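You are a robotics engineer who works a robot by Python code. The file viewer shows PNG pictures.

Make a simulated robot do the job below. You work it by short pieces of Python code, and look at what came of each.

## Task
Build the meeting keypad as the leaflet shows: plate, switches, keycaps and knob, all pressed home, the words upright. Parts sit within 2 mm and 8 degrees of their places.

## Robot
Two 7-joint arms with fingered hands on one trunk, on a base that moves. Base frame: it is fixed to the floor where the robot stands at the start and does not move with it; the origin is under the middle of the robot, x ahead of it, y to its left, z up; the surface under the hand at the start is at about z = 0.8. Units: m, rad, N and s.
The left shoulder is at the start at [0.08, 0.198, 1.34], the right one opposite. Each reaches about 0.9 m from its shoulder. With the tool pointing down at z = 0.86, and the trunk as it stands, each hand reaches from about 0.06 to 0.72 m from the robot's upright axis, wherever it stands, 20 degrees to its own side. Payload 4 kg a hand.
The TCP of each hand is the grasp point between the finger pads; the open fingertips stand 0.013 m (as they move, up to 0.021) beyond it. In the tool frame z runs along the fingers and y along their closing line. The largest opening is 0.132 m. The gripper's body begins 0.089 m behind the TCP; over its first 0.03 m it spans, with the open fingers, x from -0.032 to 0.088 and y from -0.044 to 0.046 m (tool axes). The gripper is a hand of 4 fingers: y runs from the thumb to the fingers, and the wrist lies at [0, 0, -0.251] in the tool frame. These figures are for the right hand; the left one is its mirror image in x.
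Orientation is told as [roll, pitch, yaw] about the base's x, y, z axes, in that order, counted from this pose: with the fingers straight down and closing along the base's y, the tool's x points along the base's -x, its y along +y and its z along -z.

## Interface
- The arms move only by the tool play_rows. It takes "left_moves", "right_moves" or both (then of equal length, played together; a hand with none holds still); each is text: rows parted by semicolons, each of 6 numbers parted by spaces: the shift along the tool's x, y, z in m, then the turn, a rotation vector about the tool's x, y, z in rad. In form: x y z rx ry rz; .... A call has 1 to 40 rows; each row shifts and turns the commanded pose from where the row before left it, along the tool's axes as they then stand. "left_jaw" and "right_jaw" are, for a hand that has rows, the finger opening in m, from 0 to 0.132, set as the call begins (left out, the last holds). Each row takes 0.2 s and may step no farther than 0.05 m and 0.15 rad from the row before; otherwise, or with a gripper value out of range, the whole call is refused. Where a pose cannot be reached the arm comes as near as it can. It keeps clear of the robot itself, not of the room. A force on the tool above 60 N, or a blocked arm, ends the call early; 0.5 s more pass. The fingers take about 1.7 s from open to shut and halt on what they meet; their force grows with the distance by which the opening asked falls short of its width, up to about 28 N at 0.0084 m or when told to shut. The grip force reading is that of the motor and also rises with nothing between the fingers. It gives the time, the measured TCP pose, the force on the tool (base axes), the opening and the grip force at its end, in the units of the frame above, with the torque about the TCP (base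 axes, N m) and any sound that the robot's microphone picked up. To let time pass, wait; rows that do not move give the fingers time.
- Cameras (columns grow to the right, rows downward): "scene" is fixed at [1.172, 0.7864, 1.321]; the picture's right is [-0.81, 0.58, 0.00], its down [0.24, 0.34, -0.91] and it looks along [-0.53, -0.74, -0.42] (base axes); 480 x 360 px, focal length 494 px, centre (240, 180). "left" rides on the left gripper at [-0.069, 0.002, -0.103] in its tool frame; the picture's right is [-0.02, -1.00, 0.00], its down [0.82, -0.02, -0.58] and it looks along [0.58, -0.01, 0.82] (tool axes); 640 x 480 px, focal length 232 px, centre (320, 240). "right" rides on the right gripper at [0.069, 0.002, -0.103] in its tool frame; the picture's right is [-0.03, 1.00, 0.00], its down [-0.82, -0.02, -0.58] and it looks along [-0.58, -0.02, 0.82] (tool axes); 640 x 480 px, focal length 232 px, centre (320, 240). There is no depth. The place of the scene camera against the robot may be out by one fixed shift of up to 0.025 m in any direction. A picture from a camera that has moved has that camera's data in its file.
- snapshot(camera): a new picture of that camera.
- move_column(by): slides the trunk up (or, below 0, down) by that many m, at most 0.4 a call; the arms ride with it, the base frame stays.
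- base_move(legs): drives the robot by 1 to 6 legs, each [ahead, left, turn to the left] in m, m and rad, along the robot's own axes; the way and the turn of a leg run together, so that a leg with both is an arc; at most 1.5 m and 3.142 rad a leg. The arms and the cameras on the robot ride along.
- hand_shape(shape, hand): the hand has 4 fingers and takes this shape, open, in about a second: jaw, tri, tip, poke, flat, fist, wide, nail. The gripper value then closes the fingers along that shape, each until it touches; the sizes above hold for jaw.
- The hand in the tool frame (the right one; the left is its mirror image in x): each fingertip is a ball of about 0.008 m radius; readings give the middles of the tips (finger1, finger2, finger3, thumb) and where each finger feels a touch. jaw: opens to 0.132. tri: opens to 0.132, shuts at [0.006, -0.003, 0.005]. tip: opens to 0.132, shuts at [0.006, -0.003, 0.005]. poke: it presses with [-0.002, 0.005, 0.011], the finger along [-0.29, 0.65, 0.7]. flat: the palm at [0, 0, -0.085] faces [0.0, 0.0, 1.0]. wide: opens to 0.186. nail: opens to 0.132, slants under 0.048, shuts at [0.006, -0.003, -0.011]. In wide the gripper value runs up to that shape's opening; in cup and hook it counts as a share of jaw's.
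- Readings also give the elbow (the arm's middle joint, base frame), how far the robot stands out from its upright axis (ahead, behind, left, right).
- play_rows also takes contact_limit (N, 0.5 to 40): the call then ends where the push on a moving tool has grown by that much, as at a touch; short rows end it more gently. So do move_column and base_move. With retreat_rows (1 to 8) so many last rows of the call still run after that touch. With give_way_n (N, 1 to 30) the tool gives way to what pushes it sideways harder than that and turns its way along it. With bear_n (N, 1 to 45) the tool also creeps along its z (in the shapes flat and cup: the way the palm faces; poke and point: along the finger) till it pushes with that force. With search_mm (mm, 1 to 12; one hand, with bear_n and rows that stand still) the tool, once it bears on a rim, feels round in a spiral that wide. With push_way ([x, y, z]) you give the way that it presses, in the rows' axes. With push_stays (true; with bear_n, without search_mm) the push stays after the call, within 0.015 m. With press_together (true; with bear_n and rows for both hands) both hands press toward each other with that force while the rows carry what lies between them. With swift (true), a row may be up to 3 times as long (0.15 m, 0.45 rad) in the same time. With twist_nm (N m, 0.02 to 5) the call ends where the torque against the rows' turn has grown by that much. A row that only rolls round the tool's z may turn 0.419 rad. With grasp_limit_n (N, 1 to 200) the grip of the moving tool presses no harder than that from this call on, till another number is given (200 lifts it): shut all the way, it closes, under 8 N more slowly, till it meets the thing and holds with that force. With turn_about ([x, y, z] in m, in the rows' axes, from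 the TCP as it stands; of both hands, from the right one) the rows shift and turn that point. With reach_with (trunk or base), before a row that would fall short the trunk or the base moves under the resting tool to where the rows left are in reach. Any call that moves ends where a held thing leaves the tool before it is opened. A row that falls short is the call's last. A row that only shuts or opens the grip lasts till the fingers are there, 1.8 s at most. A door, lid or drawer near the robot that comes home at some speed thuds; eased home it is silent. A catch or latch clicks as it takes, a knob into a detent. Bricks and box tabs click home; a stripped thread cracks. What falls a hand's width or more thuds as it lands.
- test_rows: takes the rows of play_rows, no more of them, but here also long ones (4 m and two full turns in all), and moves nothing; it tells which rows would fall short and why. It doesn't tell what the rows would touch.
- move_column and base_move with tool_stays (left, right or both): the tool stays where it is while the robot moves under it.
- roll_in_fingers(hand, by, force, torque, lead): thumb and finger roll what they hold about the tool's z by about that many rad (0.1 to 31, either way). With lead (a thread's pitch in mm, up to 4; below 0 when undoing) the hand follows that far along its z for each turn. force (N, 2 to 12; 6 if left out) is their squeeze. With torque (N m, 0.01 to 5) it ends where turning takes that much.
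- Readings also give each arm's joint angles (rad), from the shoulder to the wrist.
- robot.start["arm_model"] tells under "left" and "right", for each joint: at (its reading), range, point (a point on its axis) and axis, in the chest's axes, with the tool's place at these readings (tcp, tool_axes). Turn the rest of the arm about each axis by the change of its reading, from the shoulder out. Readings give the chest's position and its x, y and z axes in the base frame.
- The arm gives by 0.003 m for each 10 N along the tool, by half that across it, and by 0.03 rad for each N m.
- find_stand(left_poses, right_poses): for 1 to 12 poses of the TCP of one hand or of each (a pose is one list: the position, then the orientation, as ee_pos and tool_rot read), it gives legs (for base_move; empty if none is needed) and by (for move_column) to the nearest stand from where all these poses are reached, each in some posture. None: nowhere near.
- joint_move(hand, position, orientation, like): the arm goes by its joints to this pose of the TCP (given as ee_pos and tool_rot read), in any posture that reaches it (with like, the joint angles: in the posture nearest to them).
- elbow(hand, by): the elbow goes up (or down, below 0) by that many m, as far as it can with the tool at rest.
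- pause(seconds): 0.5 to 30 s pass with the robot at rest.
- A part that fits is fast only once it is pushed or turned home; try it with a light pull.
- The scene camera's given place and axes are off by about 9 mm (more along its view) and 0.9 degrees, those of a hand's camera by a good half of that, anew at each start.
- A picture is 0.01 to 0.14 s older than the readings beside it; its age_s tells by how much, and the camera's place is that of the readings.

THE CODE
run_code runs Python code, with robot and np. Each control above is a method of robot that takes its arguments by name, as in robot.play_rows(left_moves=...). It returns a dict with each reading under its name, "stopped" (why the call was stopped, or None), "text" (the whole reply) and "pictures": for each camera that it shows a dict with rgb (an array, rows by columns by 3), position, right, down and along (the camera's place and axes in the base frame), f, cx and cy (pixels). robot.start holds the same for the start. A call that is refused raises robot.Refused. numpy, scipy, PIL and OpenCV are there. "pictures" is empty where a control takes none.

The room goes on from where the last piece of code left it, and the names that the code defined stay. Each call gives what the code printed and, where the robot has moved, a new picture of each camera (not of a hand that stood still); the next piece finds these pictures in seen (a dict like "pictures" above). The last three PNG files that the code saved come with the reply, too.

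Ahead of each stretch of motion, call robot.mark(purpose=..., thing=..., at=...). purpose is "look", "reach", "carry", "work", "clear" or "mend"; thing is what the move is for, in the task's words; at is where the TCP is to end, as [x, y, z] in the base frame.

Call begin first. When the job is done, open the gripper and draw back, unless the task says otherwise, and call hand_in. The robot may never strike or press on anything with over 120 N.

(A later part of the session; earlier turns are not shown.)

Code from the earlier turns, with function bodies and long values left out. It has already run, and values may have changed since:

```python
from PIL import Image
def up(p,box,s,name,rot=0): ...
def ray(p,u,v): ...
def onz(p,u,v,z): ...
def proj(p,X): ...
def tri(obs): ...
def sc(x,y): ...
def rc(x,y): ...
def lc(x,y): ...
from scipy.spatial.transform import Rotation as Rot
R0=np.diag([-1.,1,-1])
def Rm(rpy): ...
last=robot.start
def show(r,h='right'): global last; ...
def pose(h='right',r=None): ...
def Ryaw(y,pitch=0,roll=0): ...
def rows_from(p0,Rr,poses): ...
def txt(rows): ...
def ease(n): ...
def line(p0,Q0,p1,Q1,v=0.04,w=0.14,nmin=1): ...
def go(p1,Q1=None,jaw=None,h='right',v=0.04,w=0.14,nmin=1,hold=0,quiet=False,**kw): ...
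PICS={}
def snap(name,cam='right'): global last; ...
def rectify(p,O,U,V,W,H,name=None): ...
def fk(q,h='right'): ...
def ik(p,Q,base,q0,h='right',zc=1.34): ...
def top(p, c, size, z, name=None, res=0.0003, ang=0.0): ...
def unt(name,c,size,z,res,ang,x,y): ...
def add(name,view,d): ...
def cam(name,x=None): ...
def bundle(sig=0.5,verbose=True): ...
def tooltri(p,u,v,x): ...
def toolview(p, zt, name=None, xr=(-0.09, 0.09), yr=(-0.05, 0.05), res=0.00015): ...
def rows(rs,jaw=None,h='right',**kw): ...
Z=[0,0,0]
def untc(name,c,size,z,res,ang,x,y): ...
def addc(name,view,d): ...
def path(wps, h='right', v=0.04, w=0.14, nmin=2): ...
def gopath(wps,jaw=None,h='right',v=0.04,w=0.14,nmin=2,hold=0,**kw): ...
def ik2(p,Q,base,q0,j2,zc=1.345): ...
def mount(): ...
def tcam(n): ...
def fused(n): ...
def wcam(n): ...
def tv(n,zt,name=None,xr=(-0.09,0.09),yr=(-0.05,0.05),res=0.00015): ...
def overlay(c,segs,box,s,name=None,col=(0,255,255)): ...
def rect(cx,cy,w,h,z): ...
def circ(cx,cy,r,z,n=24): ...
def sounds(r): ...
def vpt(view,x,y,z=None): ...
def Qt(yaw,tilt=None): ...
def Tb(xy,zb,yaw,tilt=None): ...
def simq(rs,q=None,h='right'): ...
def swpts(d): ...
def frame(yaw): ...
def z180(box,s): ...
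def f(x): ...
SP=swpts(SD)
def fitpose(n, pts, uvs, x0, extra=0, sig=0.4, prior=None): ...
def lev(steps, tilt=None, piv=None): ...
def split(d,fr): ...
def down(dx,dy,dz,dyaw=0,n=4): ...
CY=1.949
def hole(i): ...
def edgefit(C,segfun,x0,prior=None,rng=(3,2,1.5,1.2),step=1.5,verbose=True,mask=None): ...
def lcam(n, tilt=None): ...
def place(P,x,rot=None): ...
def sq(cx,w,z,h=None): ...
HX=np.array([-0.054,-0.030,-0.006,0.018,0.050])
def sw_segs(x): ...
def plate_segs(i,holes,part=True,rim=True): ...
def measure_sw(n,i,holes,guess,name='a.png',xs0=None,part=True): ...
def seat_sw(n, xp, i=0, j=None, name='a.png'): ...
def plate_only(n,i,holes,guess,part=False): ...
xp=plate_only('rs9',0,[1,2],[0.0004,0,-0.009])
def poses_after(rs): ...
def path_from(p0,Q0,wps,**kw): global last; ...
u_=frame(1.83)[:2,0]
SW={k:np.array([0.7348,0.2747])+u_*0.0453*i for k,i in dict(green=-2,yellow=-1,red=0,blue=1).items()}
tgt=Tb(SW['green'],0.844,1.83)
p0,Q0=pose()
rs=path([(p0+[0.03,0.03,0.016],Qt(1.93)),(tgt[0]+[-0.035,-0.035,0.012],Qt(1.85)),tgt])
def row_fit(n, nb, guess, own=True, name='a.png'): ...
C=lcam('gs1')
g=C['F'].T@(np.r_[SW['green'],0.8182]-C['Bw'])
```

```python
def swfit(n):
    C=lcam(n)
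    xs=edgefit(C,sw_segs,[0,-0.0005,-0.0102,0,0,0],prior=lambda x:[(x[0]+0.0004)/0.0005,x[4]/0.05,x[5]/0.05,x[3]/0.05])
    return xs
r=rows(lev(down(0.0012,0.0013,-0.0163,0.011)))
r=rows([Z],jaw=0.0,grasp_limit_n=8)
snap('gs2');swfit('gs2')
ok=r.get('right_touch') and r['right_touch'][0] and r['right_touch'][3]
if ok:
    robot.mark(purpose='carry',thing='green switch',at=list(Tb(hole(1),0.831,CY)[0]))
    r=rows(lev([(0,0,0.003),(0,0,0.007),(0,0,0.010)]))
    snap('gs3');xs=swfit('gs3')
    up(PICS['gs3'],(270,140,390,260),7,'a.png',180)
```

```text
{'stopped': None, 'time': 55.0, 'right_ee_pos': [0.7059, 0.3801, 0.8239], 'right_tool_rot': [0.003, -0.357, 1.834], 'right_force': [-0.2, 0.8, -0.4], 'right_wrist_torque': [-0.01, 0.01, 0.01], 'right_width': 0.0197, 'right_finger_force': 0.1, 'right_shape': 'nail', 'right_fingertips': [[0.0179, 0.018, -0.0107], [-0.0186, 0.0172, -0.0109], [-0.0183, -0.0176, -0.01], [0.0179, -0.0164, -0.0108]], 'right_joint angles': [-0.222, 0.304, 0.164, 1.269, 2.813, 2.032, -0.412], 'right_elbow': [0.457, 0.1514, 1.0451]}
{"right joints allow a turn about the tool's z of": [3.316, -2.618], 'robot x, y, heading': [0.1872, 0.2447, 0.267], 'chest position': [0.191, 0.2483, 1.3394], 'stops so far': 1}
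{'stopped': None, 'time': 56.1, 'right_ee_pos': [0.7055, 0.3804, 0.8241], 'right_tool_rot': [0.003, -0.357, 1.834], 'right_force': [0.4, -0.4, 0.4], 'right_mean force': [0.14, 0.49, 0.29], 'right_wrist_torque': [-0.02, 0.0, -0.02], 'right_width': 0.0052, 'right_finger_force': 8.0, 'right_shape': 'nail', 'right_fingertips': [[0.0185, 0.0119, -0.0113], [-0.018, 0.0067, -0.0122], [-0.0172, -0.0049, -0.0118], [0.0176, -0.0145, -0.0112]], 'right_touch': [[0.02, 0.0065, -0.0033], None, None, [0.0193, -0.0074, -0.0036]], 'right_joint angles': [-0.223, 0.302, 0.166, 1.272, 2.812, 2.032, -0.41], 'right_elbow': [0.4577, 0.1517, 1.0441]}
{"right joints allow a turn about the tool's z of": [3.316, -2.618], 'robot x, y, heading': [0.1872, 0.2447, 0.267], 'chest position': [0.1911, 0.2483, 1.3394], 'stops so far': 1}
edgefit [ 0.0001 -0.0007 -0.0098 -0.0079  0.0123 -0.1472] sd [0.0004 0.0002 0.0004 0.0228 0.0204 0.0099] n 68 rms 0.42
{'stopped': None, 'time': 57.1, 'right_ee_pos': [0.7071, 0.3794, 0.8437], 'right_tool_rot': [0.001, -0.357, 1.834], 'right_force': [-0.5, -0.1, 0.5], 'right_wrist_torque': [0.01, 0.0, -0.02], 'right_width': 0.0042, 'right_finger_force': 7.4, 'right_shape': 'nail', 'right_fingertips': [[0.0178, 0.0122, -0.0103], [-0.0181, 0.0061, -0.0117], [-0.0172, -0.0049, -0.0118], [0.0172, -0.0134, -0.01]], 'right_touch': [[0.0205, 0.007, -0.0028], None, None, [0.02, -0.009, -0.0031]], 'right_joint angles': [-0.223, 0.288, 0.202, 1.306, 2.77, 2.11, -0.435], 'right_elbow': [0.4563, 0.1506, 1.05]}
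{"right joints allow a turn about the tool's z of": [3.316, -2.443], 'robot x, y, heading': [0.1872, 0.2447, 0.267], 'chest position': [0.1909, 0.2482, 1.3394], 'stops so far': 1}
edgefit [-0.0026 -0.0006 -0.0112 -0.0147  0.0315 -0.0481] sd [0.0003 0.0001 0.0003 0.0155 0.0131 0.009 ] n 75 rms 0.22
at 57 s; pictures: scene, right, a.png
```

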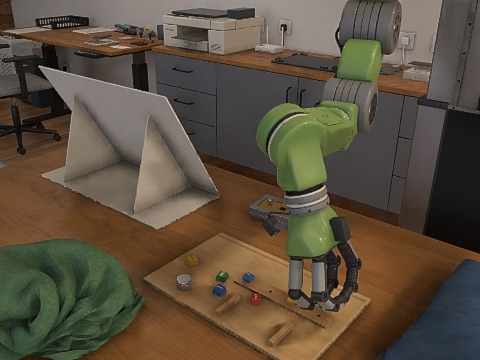

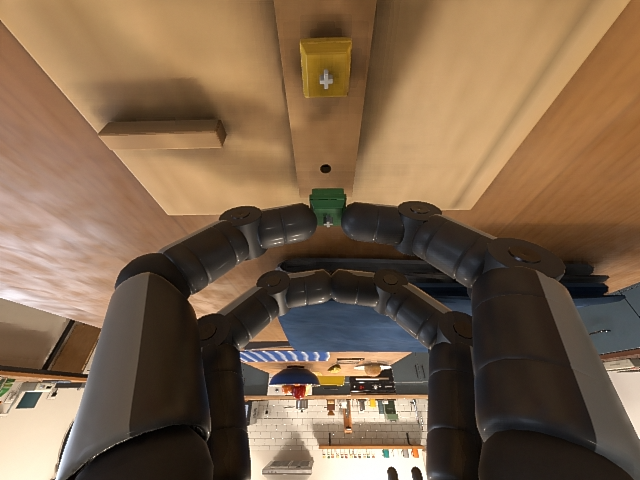

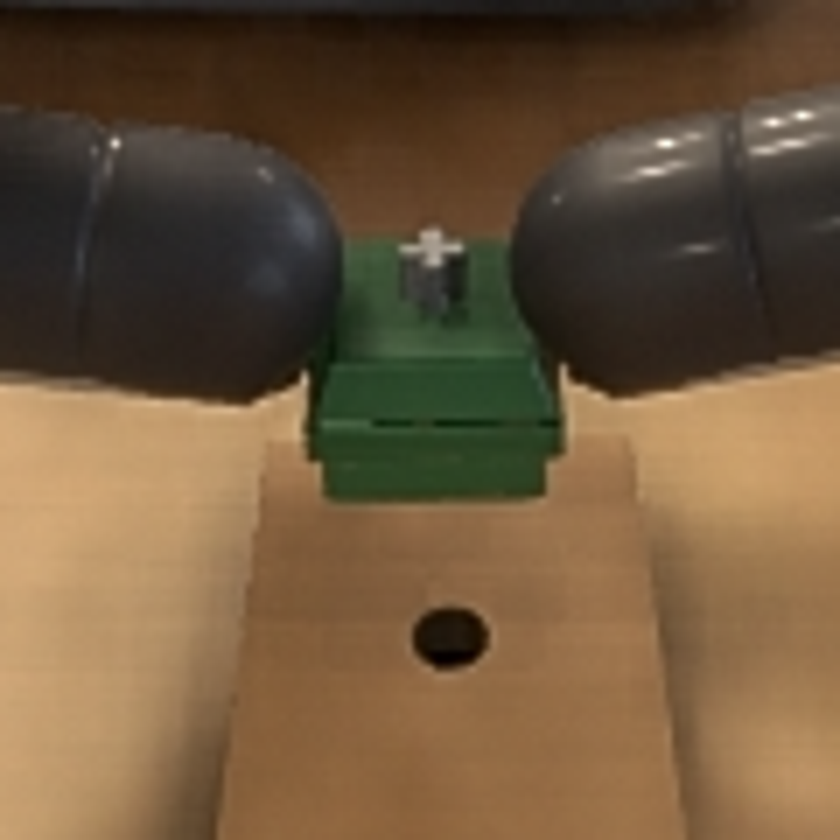

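```python
CASE=np.array([0.5183,0.1469])+frame(CY)[:2,0]*0.054
tgt=Tb(hole(1)+frame(CY)[:2,0]*0.0013,0.843,CY)
p0,Q0=pose()
rs=path([(p0+[-0.03,-0.03,0.010],Qt(1.85)),(tgt[0]+[0.045,0.035,0.016],Qt(1.925)),tgt]);qs=simq(rs);print(len(rs),np.round(qs[-1],2))
assert qs[:,1].min()>-0.7
r=rows(rs)
def measure_sw(n,i,holes,guess=None,name='a.png',part=True,zs=-0.0102):
    snap(n);C=lcam(n)
    if guess is None: guess=C['F'].T@(np.r_[hole(i),0.8208]-C['Bw'])
    xp=edgefit(C,plate_segs(i,holes,part),list(guess)+[0,0.0146,0.0713],rng=(4,3,2,1.2),prior=lambda x:[(x[4]-0.0146)/0.00005,(x[5]-0.0713)/0.0001])
    xs=edgefit(C,sw_segs,[-0.0007,-0.0005,zs,0,0,0],prior=lambda x:[(x[2]-zs)/0.0002,x[4]/0.05,x[5]/0.05,x[3]/0.05])
    bot=place([[0,0,-0.005]],xs,xs[4:6])[0]
    print('hole - switch bottom',xp[:3]-bot,'world yaw change',-(xp[3]-xs[3]),'B',C['Bw'],'hole world',C['Bw']+C['F']@xp[:3])
    im=overlay(C,list(plate_segs(i,holes,part)(xp))+list(sw_segs(xs)),np.array((260,20,400,250)),4.5)
    im2=overlay(C,[],np.array((260,20,400,250)),4.5)
    Image.fromarray(np.hstack([im,im2])).rotate(180).save(name)
    return xp,xs,xp[:3]-bot
xp,xs,d=measure_sw('gs4',1,[2,3])
```

```text
11 [ 0.33 -0.6   0.51  1.92  2.42  2.59 -1.39]
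{'stopped': None, 'time': 59.8, 'right_ee_pos': [0.521, 0.1419, 0.8399], 'right_tool_rot': [0.0, -0.349, 1.953], 'right_force': [0.1, -0.8, -0.2], 'right_wrist_torque': [0.02, 0.0, -0.01], 'right_width': 0.0042, 'right_finger_force': 8.3, 'right_shape': 'nail', 'right_fingertips': [[0.0178, 0.0122, -0.0103], [-0.0181, 0.0061, -0.0117], [-0.0172, -0.0049, -0.0118], [0.0172, -0.0134, -0.01]], 'right_touch': [[0.0201, 0.0068, -0.0023], None, None, [0.0205, -0.0092, -0.0029]], 'right_joint angles': [0.333, -0.597, 0.534, 1.899, 2.426, 2.592, -1.396], 'right_elbow': [0.2465, 0.0825, 1.0297]}
{"right joints allow a turn about the tool's z of": [4.538, -1.571], 'robot x, y, heading': [0.1872, 0.2447, 0.267], 'chest position': [0.1911, 0.2485, 1.3397], 'stops so far': 1}
edgefit [-0.0019 -0.0001 -0.0234  0.0054  0.0146  0.0713] sd [0.     0.     0.0001 0.0008 0.     0.0001] n 416 rms 0.27
edgefit [-0.0014 -0.0004 -0.0106 -0.0608  0.0642 -0.0534] sd [0.0002 0.0001 0.0003 0.0166 0.0141 0.0073] n 77 rms 0.27
hole - switch bottom [-0.0008 -0.0001 -0.0078] world yaw change -0.06613823972270567 B [0.5281 0.123  0.8434] hole world [0.5275 0.1249 0.82  ]
at 60 s; pictures: scene, right, a.png
```

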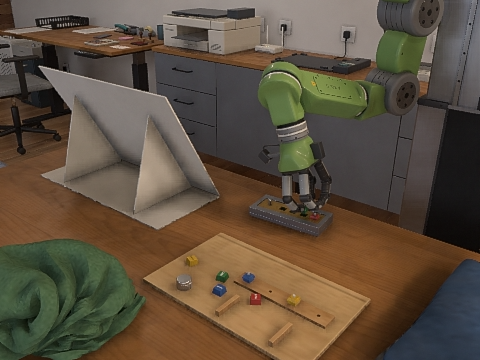

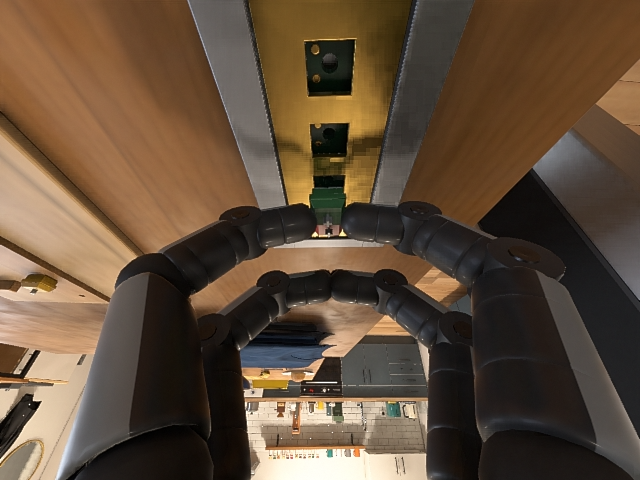

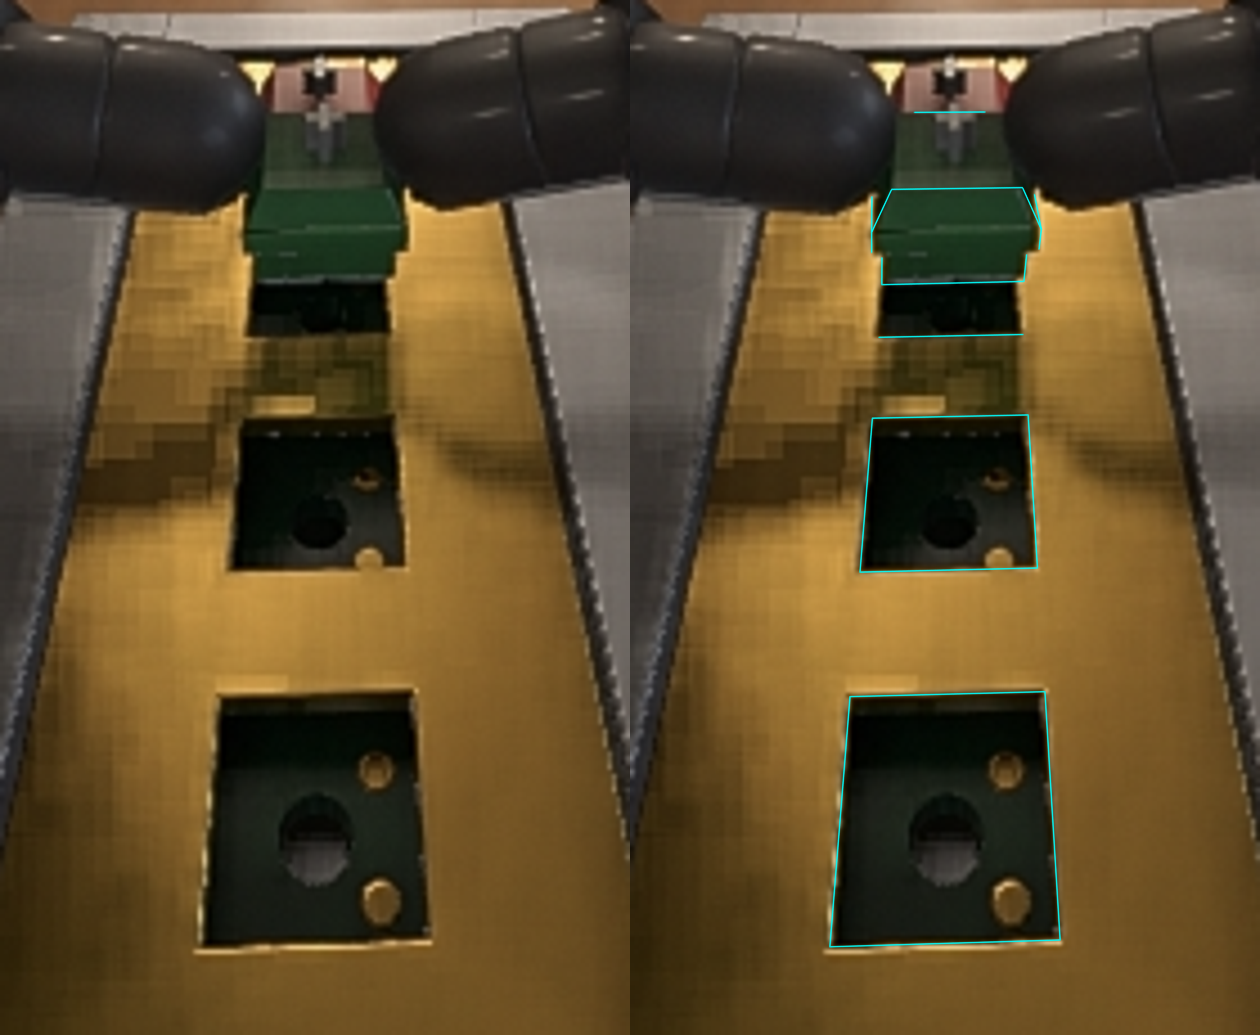

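```python
robot.mark(purpose='work',thing='green switch',at=list(Tb(hole(1),0.8305,CY)[0]))
def push_sw(dx,dy,gap,dyaw=0):
    st=[(dx*.6,dy*.6,-(gap-0.0035)*.5,dyaw*.6),(dx*.4,dy*.4,-(gap-0.0035)*.5,dyaw*.4)]+[(0,0,-0.0015)]*8+[(0,0,-0.001)]*5
    return rows(lev(st),contact_limit=19)
r=push_sw(-0.0011,-0.0001,0.0078,-0.01)
xp=plate_only('gs5',1,[2,3],[-0.0008,0,-0.0102]);seat_sw('gs5',xp,1)
```

```text
{'stopped': None, 'time': 63.2, 'right_ee_pos': [0.5211, 0.1437, 0.8247], 'right_tool_rot': [0.0, -0.34, 1.944], 'right_force': [-0.9, -1.8, 13.2], 'right_wrist_torque': [-0.24, -0.13, -0.02], 'right_width': 0.0062, 'right_finger_force': 8.7, 'right_shape': 'nail', 'right_fingertips': [[0.0181, 0.0135, -0.0106], [-0.0181, 0.0061, -0.0117], [-0.0172, -0.0049, -0.0118], [0.0182, -0.0124, -0.0113]], 'right_touch': [[0.0184, 0.0075, -0.0056], None, None, [0.0182, -0.0077, -0.005]], 'right_joint angles': [0.318, -0.571, 0.466, 1.906, 2.496, 2.491, -1.306], 'right_elbow': [0.2462, 0.081, 1.0305]}
{"right joints allow a turn about the tool's z of": [4.363, -1.745], 'robot x, y, heading': [0.1872, 0.2447, 0.267], 'chest position': [0.19, 0.2474, 1.3399], 'heard': 'snap', 'stops so far': 1}
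edgefit [ 0.0001  0.0004 -0.0089 -0.0091  0.0146  0.0713] sd [0.     0.     0.0001 0.0007 0.     0.0001] n 447 rms 0.26
B [0.5272 0.125  0.8294] hole world [0.5268 0.1248 0.8205]
edgefit [ 0.0005 -0.0002] sd [0.0001 0.0001] n 34 rms 0.31
at 63 s; pictures: scene, right, a.png
```

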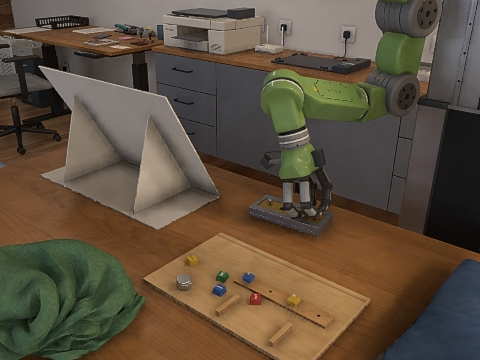

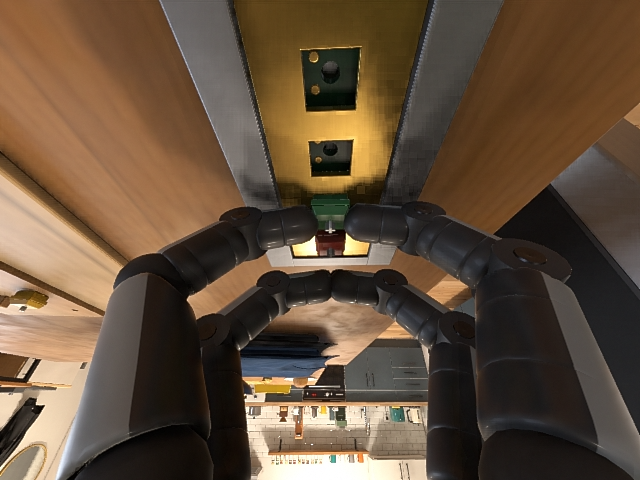

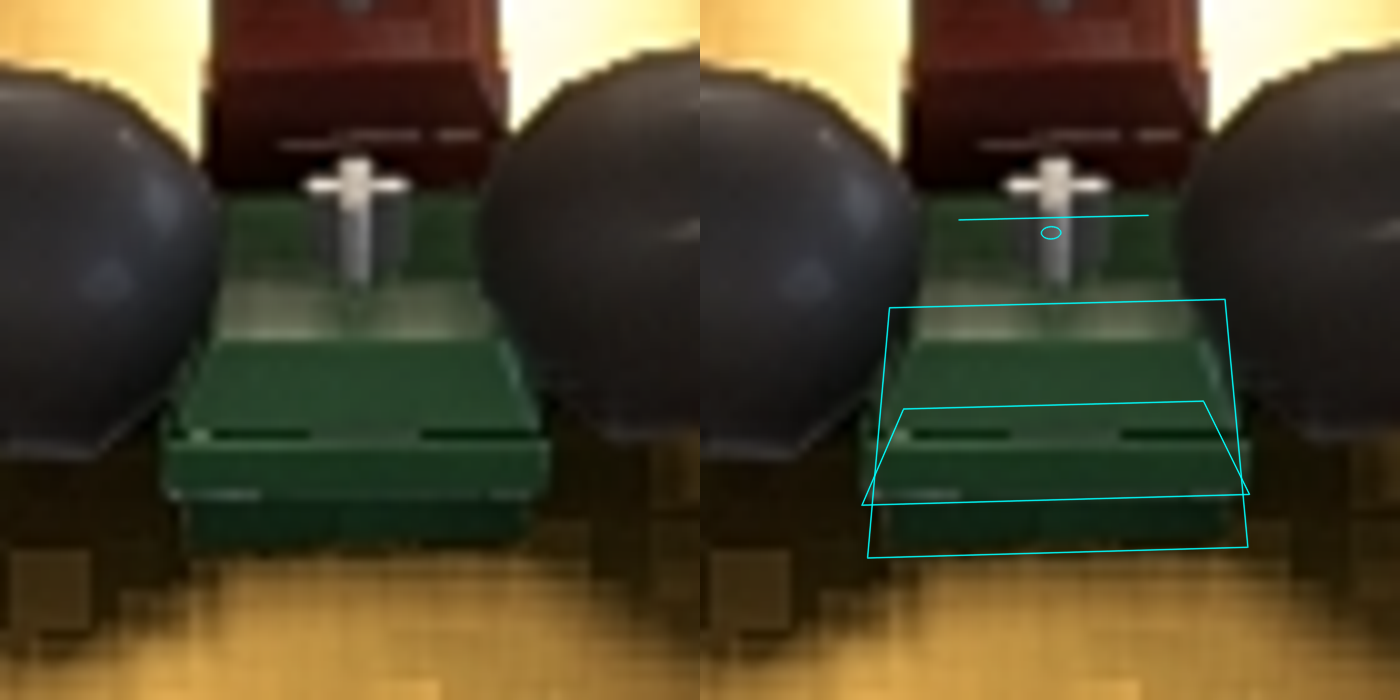

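```python
r=rows(lev([(0,0,0.003),(0.001,0,0.005),(0.002,0,0.0065)]),jaw=0.016)
xp=plate_only('gs6',1,[2,3],[-0.003,0,-0.019]);seat_sw('gs6',xp,1)
up(PICS['gs6'],(280,140,380,250),10,'b.png',180)
```

```text
{'stopped': None, 'time': 64.3, 'right_ee_pos': [0.5208, 0.1403, 0.8333], 'right_tool_rot': [0.004, -0.349, 1.944], 'right_force': [0.4, 0.3, 0.1], 'right_wrist_torque': [0.04, 0.0, -0.01], 'right_width': 0.0145, 'right_finger_force': 0.0, 'right_shape': 'nail', 'right_fingertips': [[0.0185, 0.0164, -0.011], [-0.0181, 0.0143, -0.0103], [-0.0176, -0.0146, -0.0121], [0.018, -0.016, -0.0113]], 'right_joint angles': [0.332, -0.588, 0.513, 1.901, 2.445, 2.566, -1.368], 'right_elbow': [0.248, 0.0811, 1.0275]}
{"right joints allow a turn about the tool's z of": [4.363, -1.571], 'robot x, y, heading': [0.1872, 0.2447, 0.267], 'chest position': [0.1903, 0.247, 1.3398], 'stops so far': 1}
edgefit [-0.0027  0.0001 -0.0188 -0.0073  0.0146  0.0713] sd [0.     0.     0.0001 0.0008 0.     0.0001] n 404 rms 0.24
B [0.5277 0.1212 0.8389] hole world [0.5266 0.1236 0.8201]
edgefit [0.0005 0.    ] sd [0.0001 0.0001] n 32 rms 0.32
at 64 s; pictures: scene, right, a.png, b.png
```

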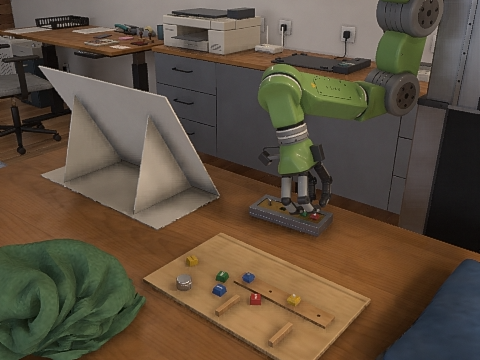

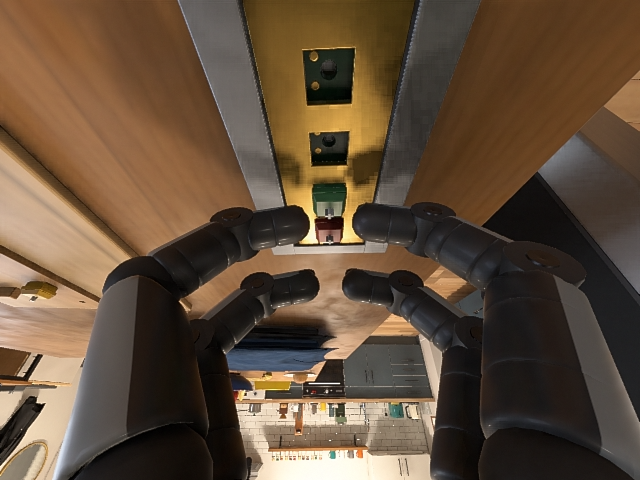

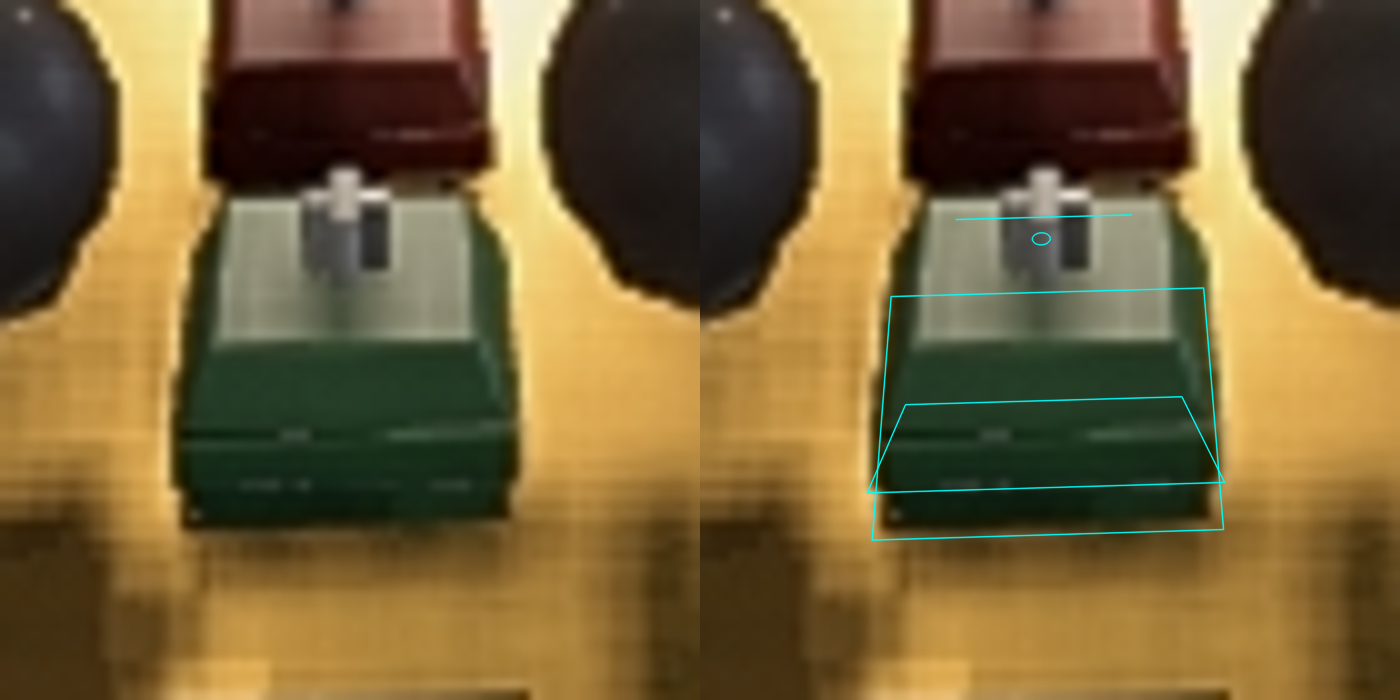

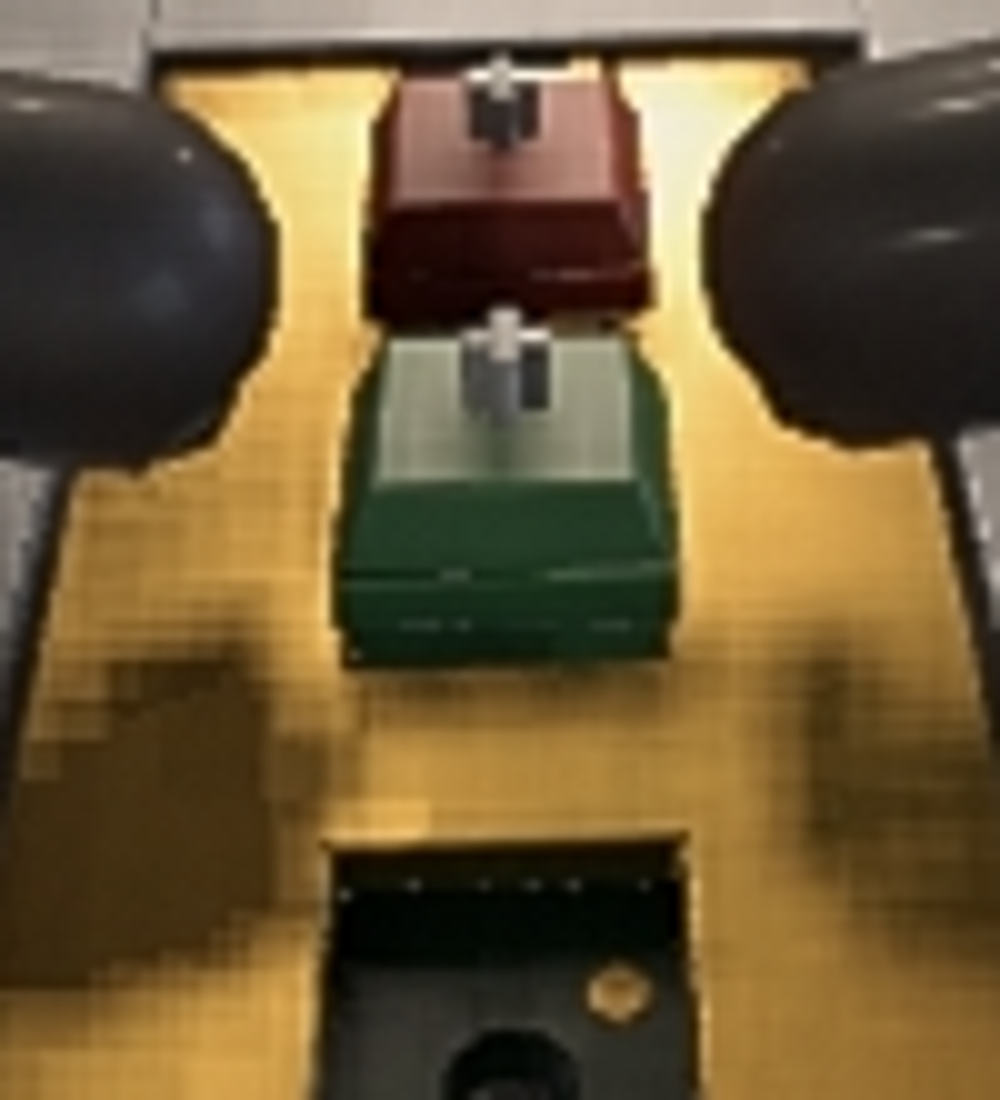

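```python
robot.mark(purpose='work',thing='green switch',at=list(Tb(hole(1),0.835,CY)[0]))
r=rows(lev([(0.0013,0.0005,0.0)]),jaw=0.002)
r=rows(lev([(0,0,-0.0015)]*4+[(0,0,-0.001)]*7),contact_limit=20)
xp=plate_only('gs7',1,[2,3],[-0.004,0,-0.0145]);seat_sw('gs7',xp,1)
```

```text
{'stopped': None, 'time': 65.0, 'right_ee_pos': [0.5205, 0.1405, 0.8348], 'right_tool_rot': [0.004, -0.349, 1.944], 'right_force': [-0.3, 0.4, -0.1], 'right_wrist_torque': [0.0, 0.01, 0.04], 'right_width': 0.002, 'right_finger_force': 0.0, 'right_shape': 'nail', 'right_fingertips': [[0.0179, 0.0098, -0.0111], [-0.0174, 0.0074, -0.0111], [-0.0181, -0.0084, -0.0105], [0.0179, -0.0086, -0.0101]], 'right_joint angles': [0.337, -0.59, 0.515, 1.899, 2.443, 2.567, -1.375], 'right_elbow': [0.248, 0.0811, 1.0275]}
{"right joints allow a turn about the tool's z of": [4.363, -1.571], 'robot x, y, heading': [0.1872, 0.2447, 0.267], 'chest position': [0.1904, 0.247, 1.3398], 'stops so far': 1}
{'stopped': "stopped in row 11 (right hand): the force on the tool changed by as much as was asked; the commanded pose now lies on the row's line, as far along as the tool got", 'time': 67.8, 'right_ee_pos': [0.5203, 0.1393, 0.831], 'right_tool_rot': [0.0, -0.339, 1.943], 'right_force': [-0.1, -1.1, 4.9], 'right_wrist_torque': [-0.06, -0.05, -0.06], 'right_width': 0.0, 'right_finger_force': 7.7, 'right_shape': 'nail', 'right_fingertips': [[0.0182, 0.0066, -0.0118], [-0.0174, 0.0061, -0.0108], [-0.0177, -0.0057, -0.0108], [0.0184, -0.008, -0.0123]], 'right_touch': [[0.0176, 0.0016, -0.0047], None, None, [0.0169, -0.0025, -0.005]], 'right_joint angles': [0.335, -0.585, 0.499, 1.902, 2.459, 2.536, -1.353], 'right_elbow': [0.2468, 0.0851, 1.0253]}
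{"right joints allow a turn about the tool's z of": [4.363, -1.571], 'robot x, y, heading': [0.1872, 0.2447, 0.267], 'chest position': [0.1898, 0.2469, 1.3397], 'stops so far': 1, 'stopped in row 11 (right hand)': "the force on the tool changed by as much as was asked; the commanded pose now lies on the row's line, as far along as the tool got"}
edgefit [-0.0047 -0.0003 -0.0151 -0.0079  0.0146  0.0714] sd [0.     0.     0.0001 0.0009 0.     0.0001] n 388 rms 0.3
B [0.5279 0.1201 0.8353] hole world [0.5265 0.1246 0.8202]
edgefit [0.001  0.0001] sd [0.0001 0.0001] n 44 rms 0.49
at 68 s; pictures: scene, right, a.png
```

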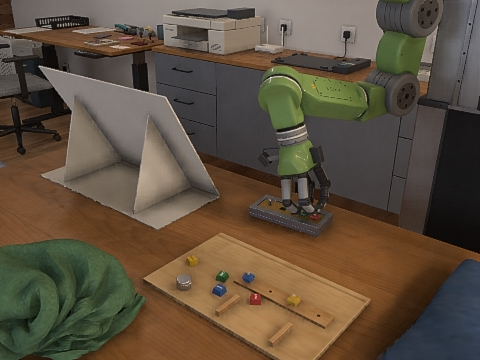

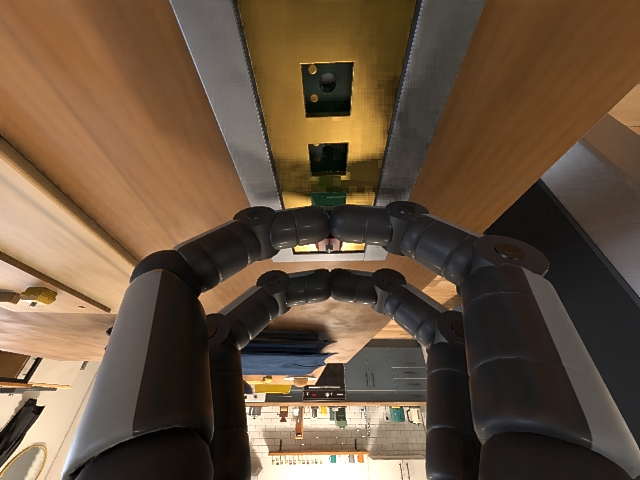

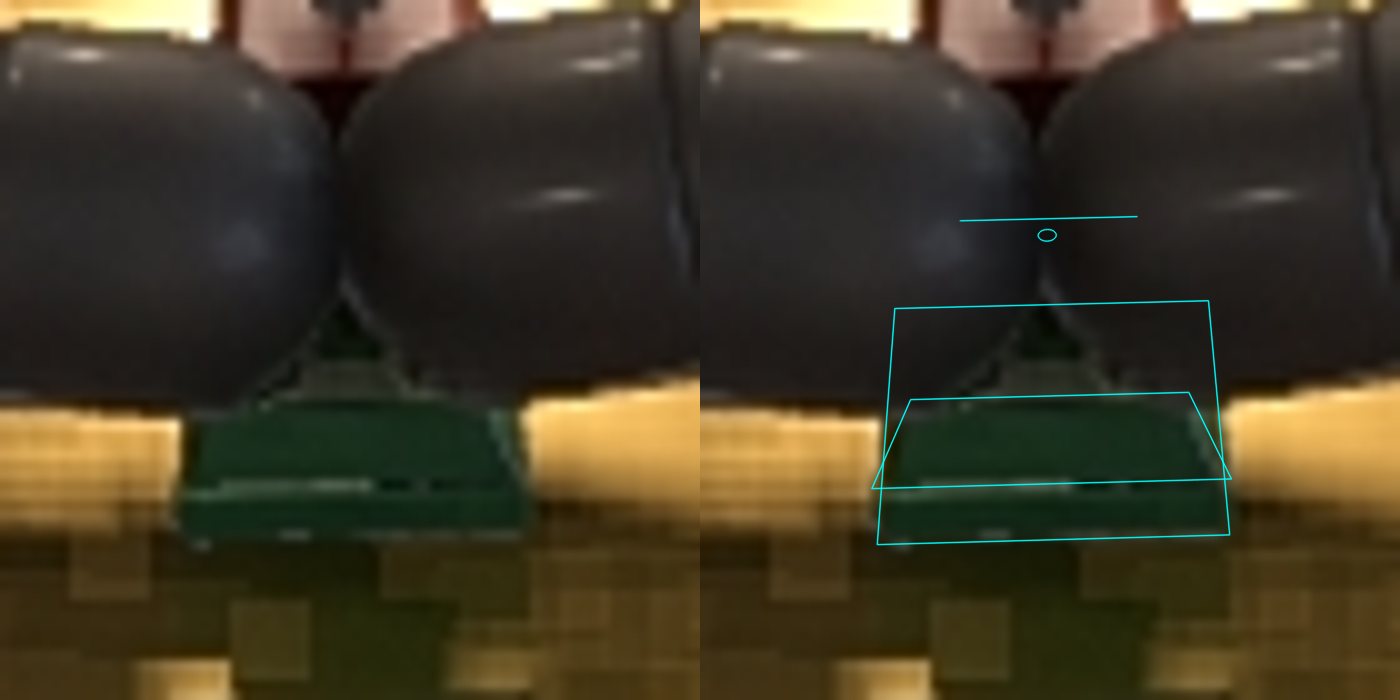

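```python
robot.mark(purpose='clear',thing='green switch',at=list(Tb(hole(1),0.845,CY)[0]))
r=rows(lev([(0,0,0.001),(0,0,0.004),(0,0,0.006)]),jaw=0.019)
xp=plate_only('gs8',1,[2,3],[-0.0045,0,-0.025]);seat_sw('gs8',xp,1);seat_sw('gs8',xp,1,0,'b.png')
```

```text
{'stopped': None, 'time': 70.8, 'right_ee_pos': [0.5192, 0.1405, 0.8408], 'right_tool_rot': [0.006, -0.344, 1.94], 'right_force': [0.3, -0.7, 0.4], 'right_wrist_torque': [0.0, 0.02, -0.01], 'right_width': 0.0201, 'right_finger_force': 0.0, 'right_shape': 'nail', 'right_fingertips': [[0.0179, 0.0178, -0.0109], [-0.0184, 0.018, -0.0104], [-0.0174, -0.0169, -0.0111], [0.0176, -0.0184, -0.0108]], 'right_joint angles': [0.337, -0.606, 0.541, 1.902, 2.414, 2.599, -1.395], 'right_elbow': [0.2475, 0.0837, 1.0311]}
{"right joints allow a turn about the tool's z of": [4.538, -1.396], 'robot x, y, heading': [0.1872, 0.2447, 0.267], 'chest position': [0.1904, 0.2471, 1.3398], 'stops so far': 1}
edgefit [-0.0038 -0.0013 -0.0245 -0.008   0.0146  0.0713] sd [0.     0.     0.0001 0.0008 0.     0.0001] n 385 rms 0.26
B [0.5264 0.1204 0.8456] hole world [0.5263 0.1244 0.8211]
edgefit [0.0003 0.0004] sd [0.0001 0.0001] n 52 rms 0.33
edgefit [0.0005 0.    ] sd [0.0001 0.0002] n 43 rms 0.35
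at 71 s; pictures: scene, right, a.png, b.png
```

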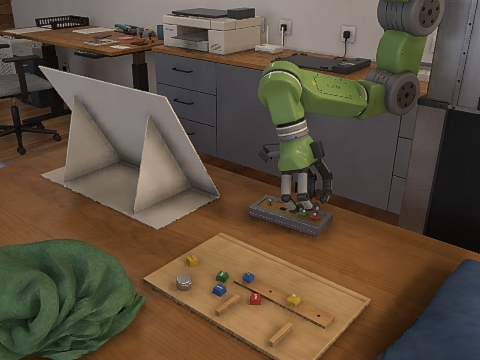

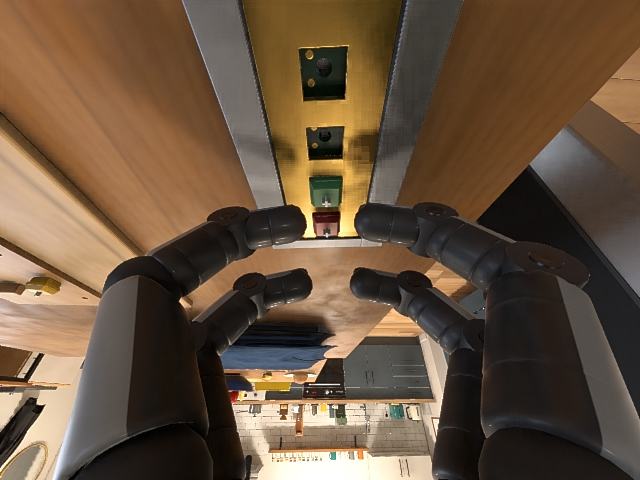

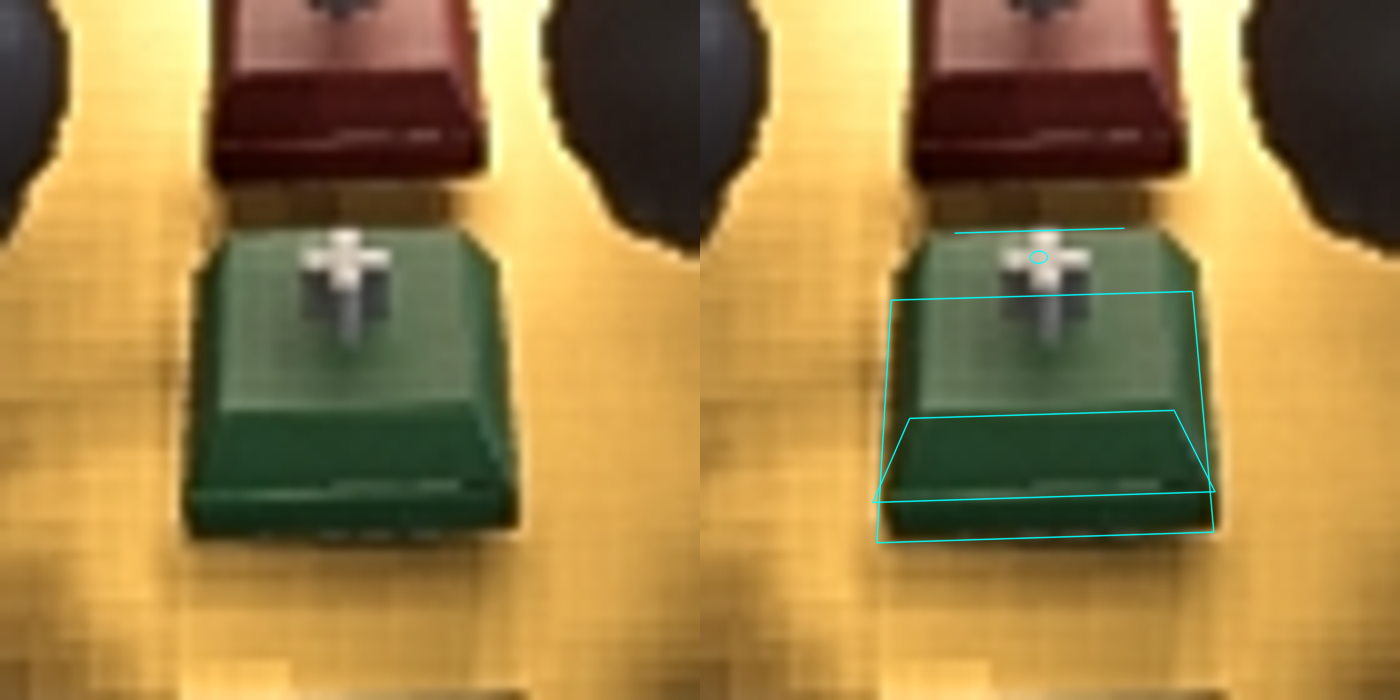

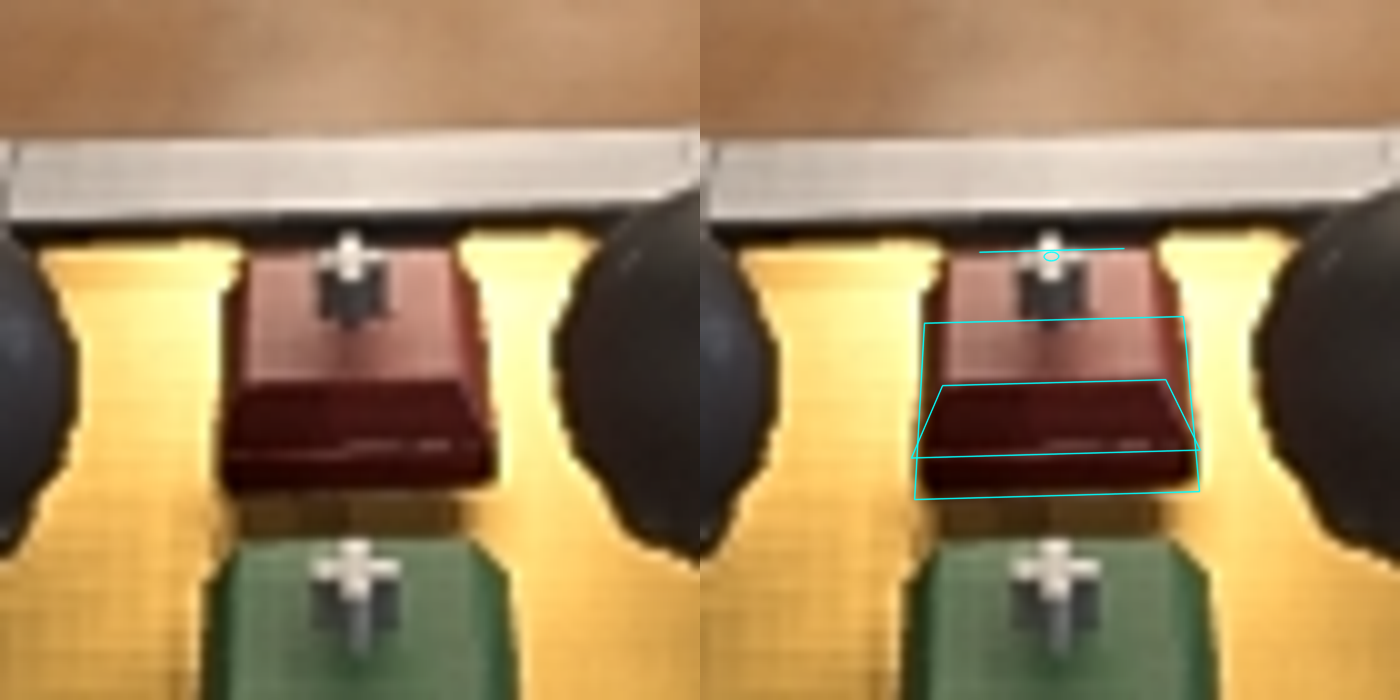

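```python
tgt=Tb(SW['blue'],0.844,1.832)
robot.mark(purpose='reach',thing='blue switch',at=list(Tb(SW['blue'],0.828,1.83)[0]))
p0,Q0=pose()
rs=path([(p0+[0.035,0.02,0.012],Qt(1.92)),(tgt[0]+[-0.04,-0.02,0.010],Qt(1.85)),tgt]);print(np.round(simq(rs)[-1],2))
r=rows(rs)
snap('bs1');C=lcam('bs1');g=C['F'].T@(np.r_[SW['blue'],0.8182]-C['Bw']);print(g)
x=row_fit('bs1',[0,-2],g)
```

```text
[ 0.07  0.22  0.27  1.3   2.69  2.26 -0.8 ]
{'stopped': None, 'time': 73.1, 'right_ee_pos': [0.7414, 0.2508, 0.8416], 'right_tool_rot': [-0.005, -0.354, 1.837], 'right_force': [0.5, -1.0, 0.7], 'right_wrist_torque': [0.0, 0.01, 0.0], 'right_width': 0.0201, 'right_finger_force': 0.1, 'right_shape': 'nail', 'right_fingertips': [[0.0179, 0.0178, -0.0109], [-0.0184, 0.018, -0.0104], [-0.0174, -0.0169, -0.0111], [0.0176, -0.0184, -0.0108]], 'right_joint angles': [0.065, 0.211, 0.284, 1.302, 2.69, 2.258, -0.798], 'right_elbow': [0.4653, 0.1048, 1.0461]}
{"right joints allow a turn about the tool's z of": [3.665, -2.269], 'robot x, y, heading': [0.1872, 0.2447, 0.267], 'chest position': [0.1909, 0.2476, 1.3388], 'stops so far': 1}
[ 0.0005  0.     -0.0281]
edgefit [-0.0005  0.0002 -0.0282  0.0062] sd [0.0001 0.     0.0001 0.0035] n 109 rms 0.31
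B [0.7463 0.2314 0.8463] switch world [0.746  0.2319 0.8181]
at 73 s; pictures: scene, right, a.png
```

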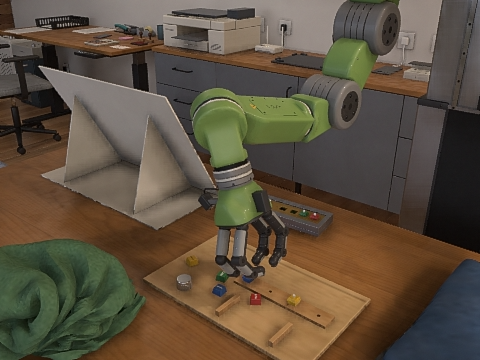

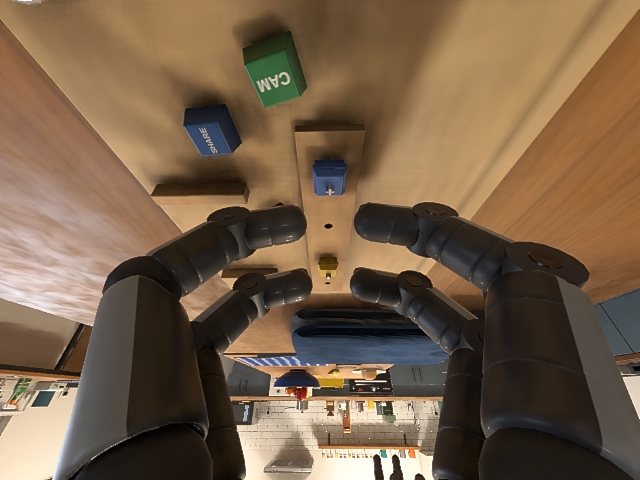

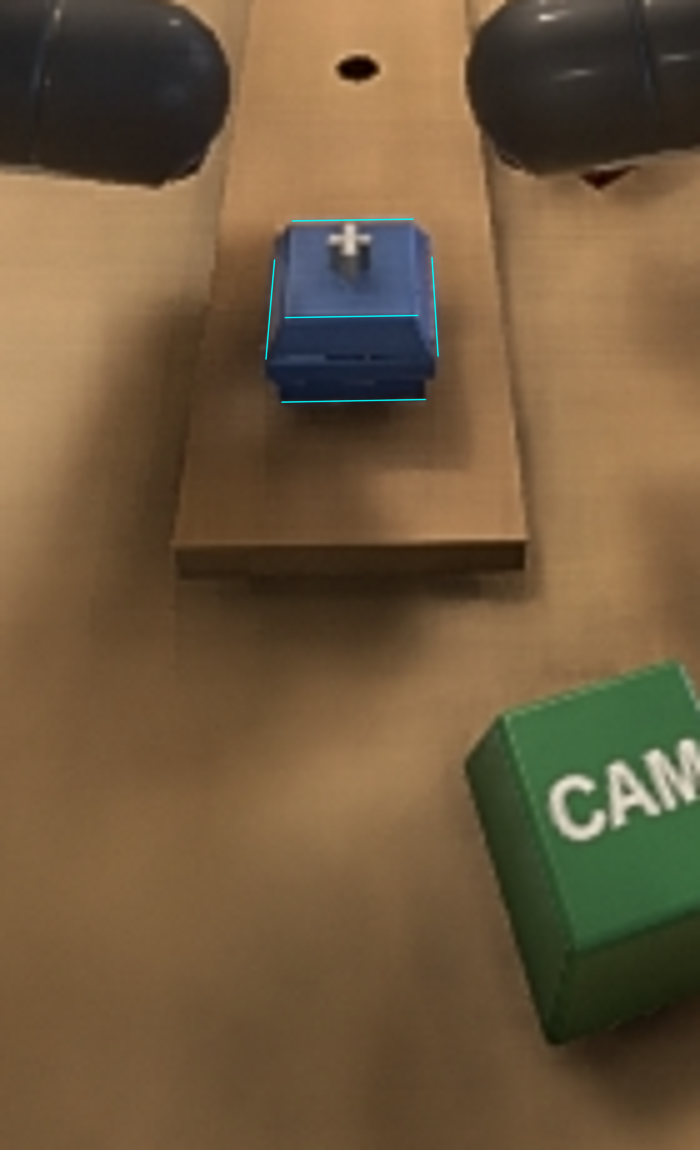

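```python
r=rows(lev(down(0.0,0.0006,-0.0181,-0.005)))
r=rows([Z],jaw=0.0,grasp_limit_n=11)
snap('bs2');swfit('bs2')
ok=r.get('right_touch') and r['right_touch'][0] and r['right_touch'][3]
if ok:
    robot.mark(purpose='carry',thing='blue switch',at=list(Tb(hole(2),0.831,CY)[0]))
    r=rows(lev([(0,0,0.003),(0,0,0.007),(0,0,0.010)]))
    snap('bs3');xs=swfit('bs3')
    up(PICS['bs3'],(270,140,390,260),7,'a.png',180)
```

```text
{'stopped': None, 'time': 74.4, 'right_ee_pos': [0.7414, 0.2505, 0.8236], 'right_tool_rot': [-0.006, -0.351, 1.83], 'right_force': [-0.3, -0.4, 0.2], 'right_wrist_torque': [0.0, 0.01, 0.03], 'right_width': 0.0201, 'right_finger_force': 0.1, 'right_shape': 'nail', 'right_fingertips': [[0.0179, 0.0178, -0.0109], [-0.0184, 0.018, -0.0104], [-0.0174, -0.0169, -0.0111], [0.0176, -0.0184, -0.0108]], 'right_joint angles': [0.068, 0.222, 0.248, 1.276, 2.737, 2.176, -0.759], 'right_elbow': [0.4573, 0.1058, 1.0409]}
{"right joints allow a turn about the tool's z of": [3.665, -2.269], 'robot x, y, heading': [0.1872, 0.2447, 0.267], 'chest position': [0.191, 0.2477, 1.3388], 'stops so far': 1}
{'stopped': None, 'time': 75.6, 'right_ee_pos': [0.7415, 0.2505, 0.8238], 'right_tool_rot': [-0.006, -0.351, 1.83], 'right_force': [0.3, 0.4, 1.3], 'right_mean force': [-0.13, -0.18, 0.45], 'right_wrist_torque': [0.0, -0.02, -0.02], 'right_width': 0.0046, 'right_finger_force': 6.1, 'right_shape': 'nail', 'right_fingertips': [[0.0183, 0.013, -0.0108], [-0.0185, 0.0058, -0.0106], [-0.0178, -0.0063, -0.0116], [0.0174, -0.0127, -0.0114]], 'right_touch': [[0.0177, 0.0066, -0.0039], None, None, [0.0197, -0.0075, -0.0041]], 'right_joint angles': [0.066, 0.222, 0.248, 1.278, 2.737, 2.178, -0.759], 'right_elbow': [0.4573, 0.1058, 1.0409]}
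{"right joints allow a turn about the tool's z of": [3.665, -2.269], 'robot x, y, heading': [0.1872, 0.2447, 0.267], 'chest position': [0.1909, 0.2477, 1.3388], 'stops so far': 1}
edgefit [-0.0031 -0.0008 -0.0112  0.0079  0.0022 -0.0257] sd [0.0003 0.0001 0.0003 0.0172 0.0154 0.007 ] n 76 rms 0.19
{'stopped': None, 'time': 76.7, 'right_ee_pos': [0.7421, 0.2497, 0.8422], 'right_tool_rot': [-0.008, -0.353, 1.83], 'right_force': [-0.9, 0.5, 0.7], 'right_wrist_torque': [-0.02, 0.01, -0.01], 'right_width': 0.0042, 'right_finger_force': 4.8, 'right_shape': 'nail', 'right_fingertips': [[0.0178, 0.0118, -0.01], [-0.0185, 0.0058, -0.0106], [-0.0178, -0.0063, -0.0116], [0.0176, -0.0125, -0.0105]], 'right_touch': [[0.0194, 0.008, -0.0024], None, None, [0.019, -0.0087, -0.0031]], 'right_joint angles': [0.068, 0.208, 0.29, 1.306, 2.688, 2.262, -0.794], 'right_elbow': [0.4589, 0.1056, 1.0421]}
{"right joints allow a turn about the tool's z of": [3.665, -2.269], 'robot x, y, heading': [0.1872, 0.2447, 0.267], 'chest position': [0.191, 0.2477, 1.3388], 'stops so far': 1}
edgefit [-0.0016 -0.0007 -0.0101 -0.0035  0.0147 -0.0382] sd [0.0002 0.0001 0.0002 0.0155 0.013  0.0068] n 78 rms 0.19
at 77 s; pictures: scene, right, a.png
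```

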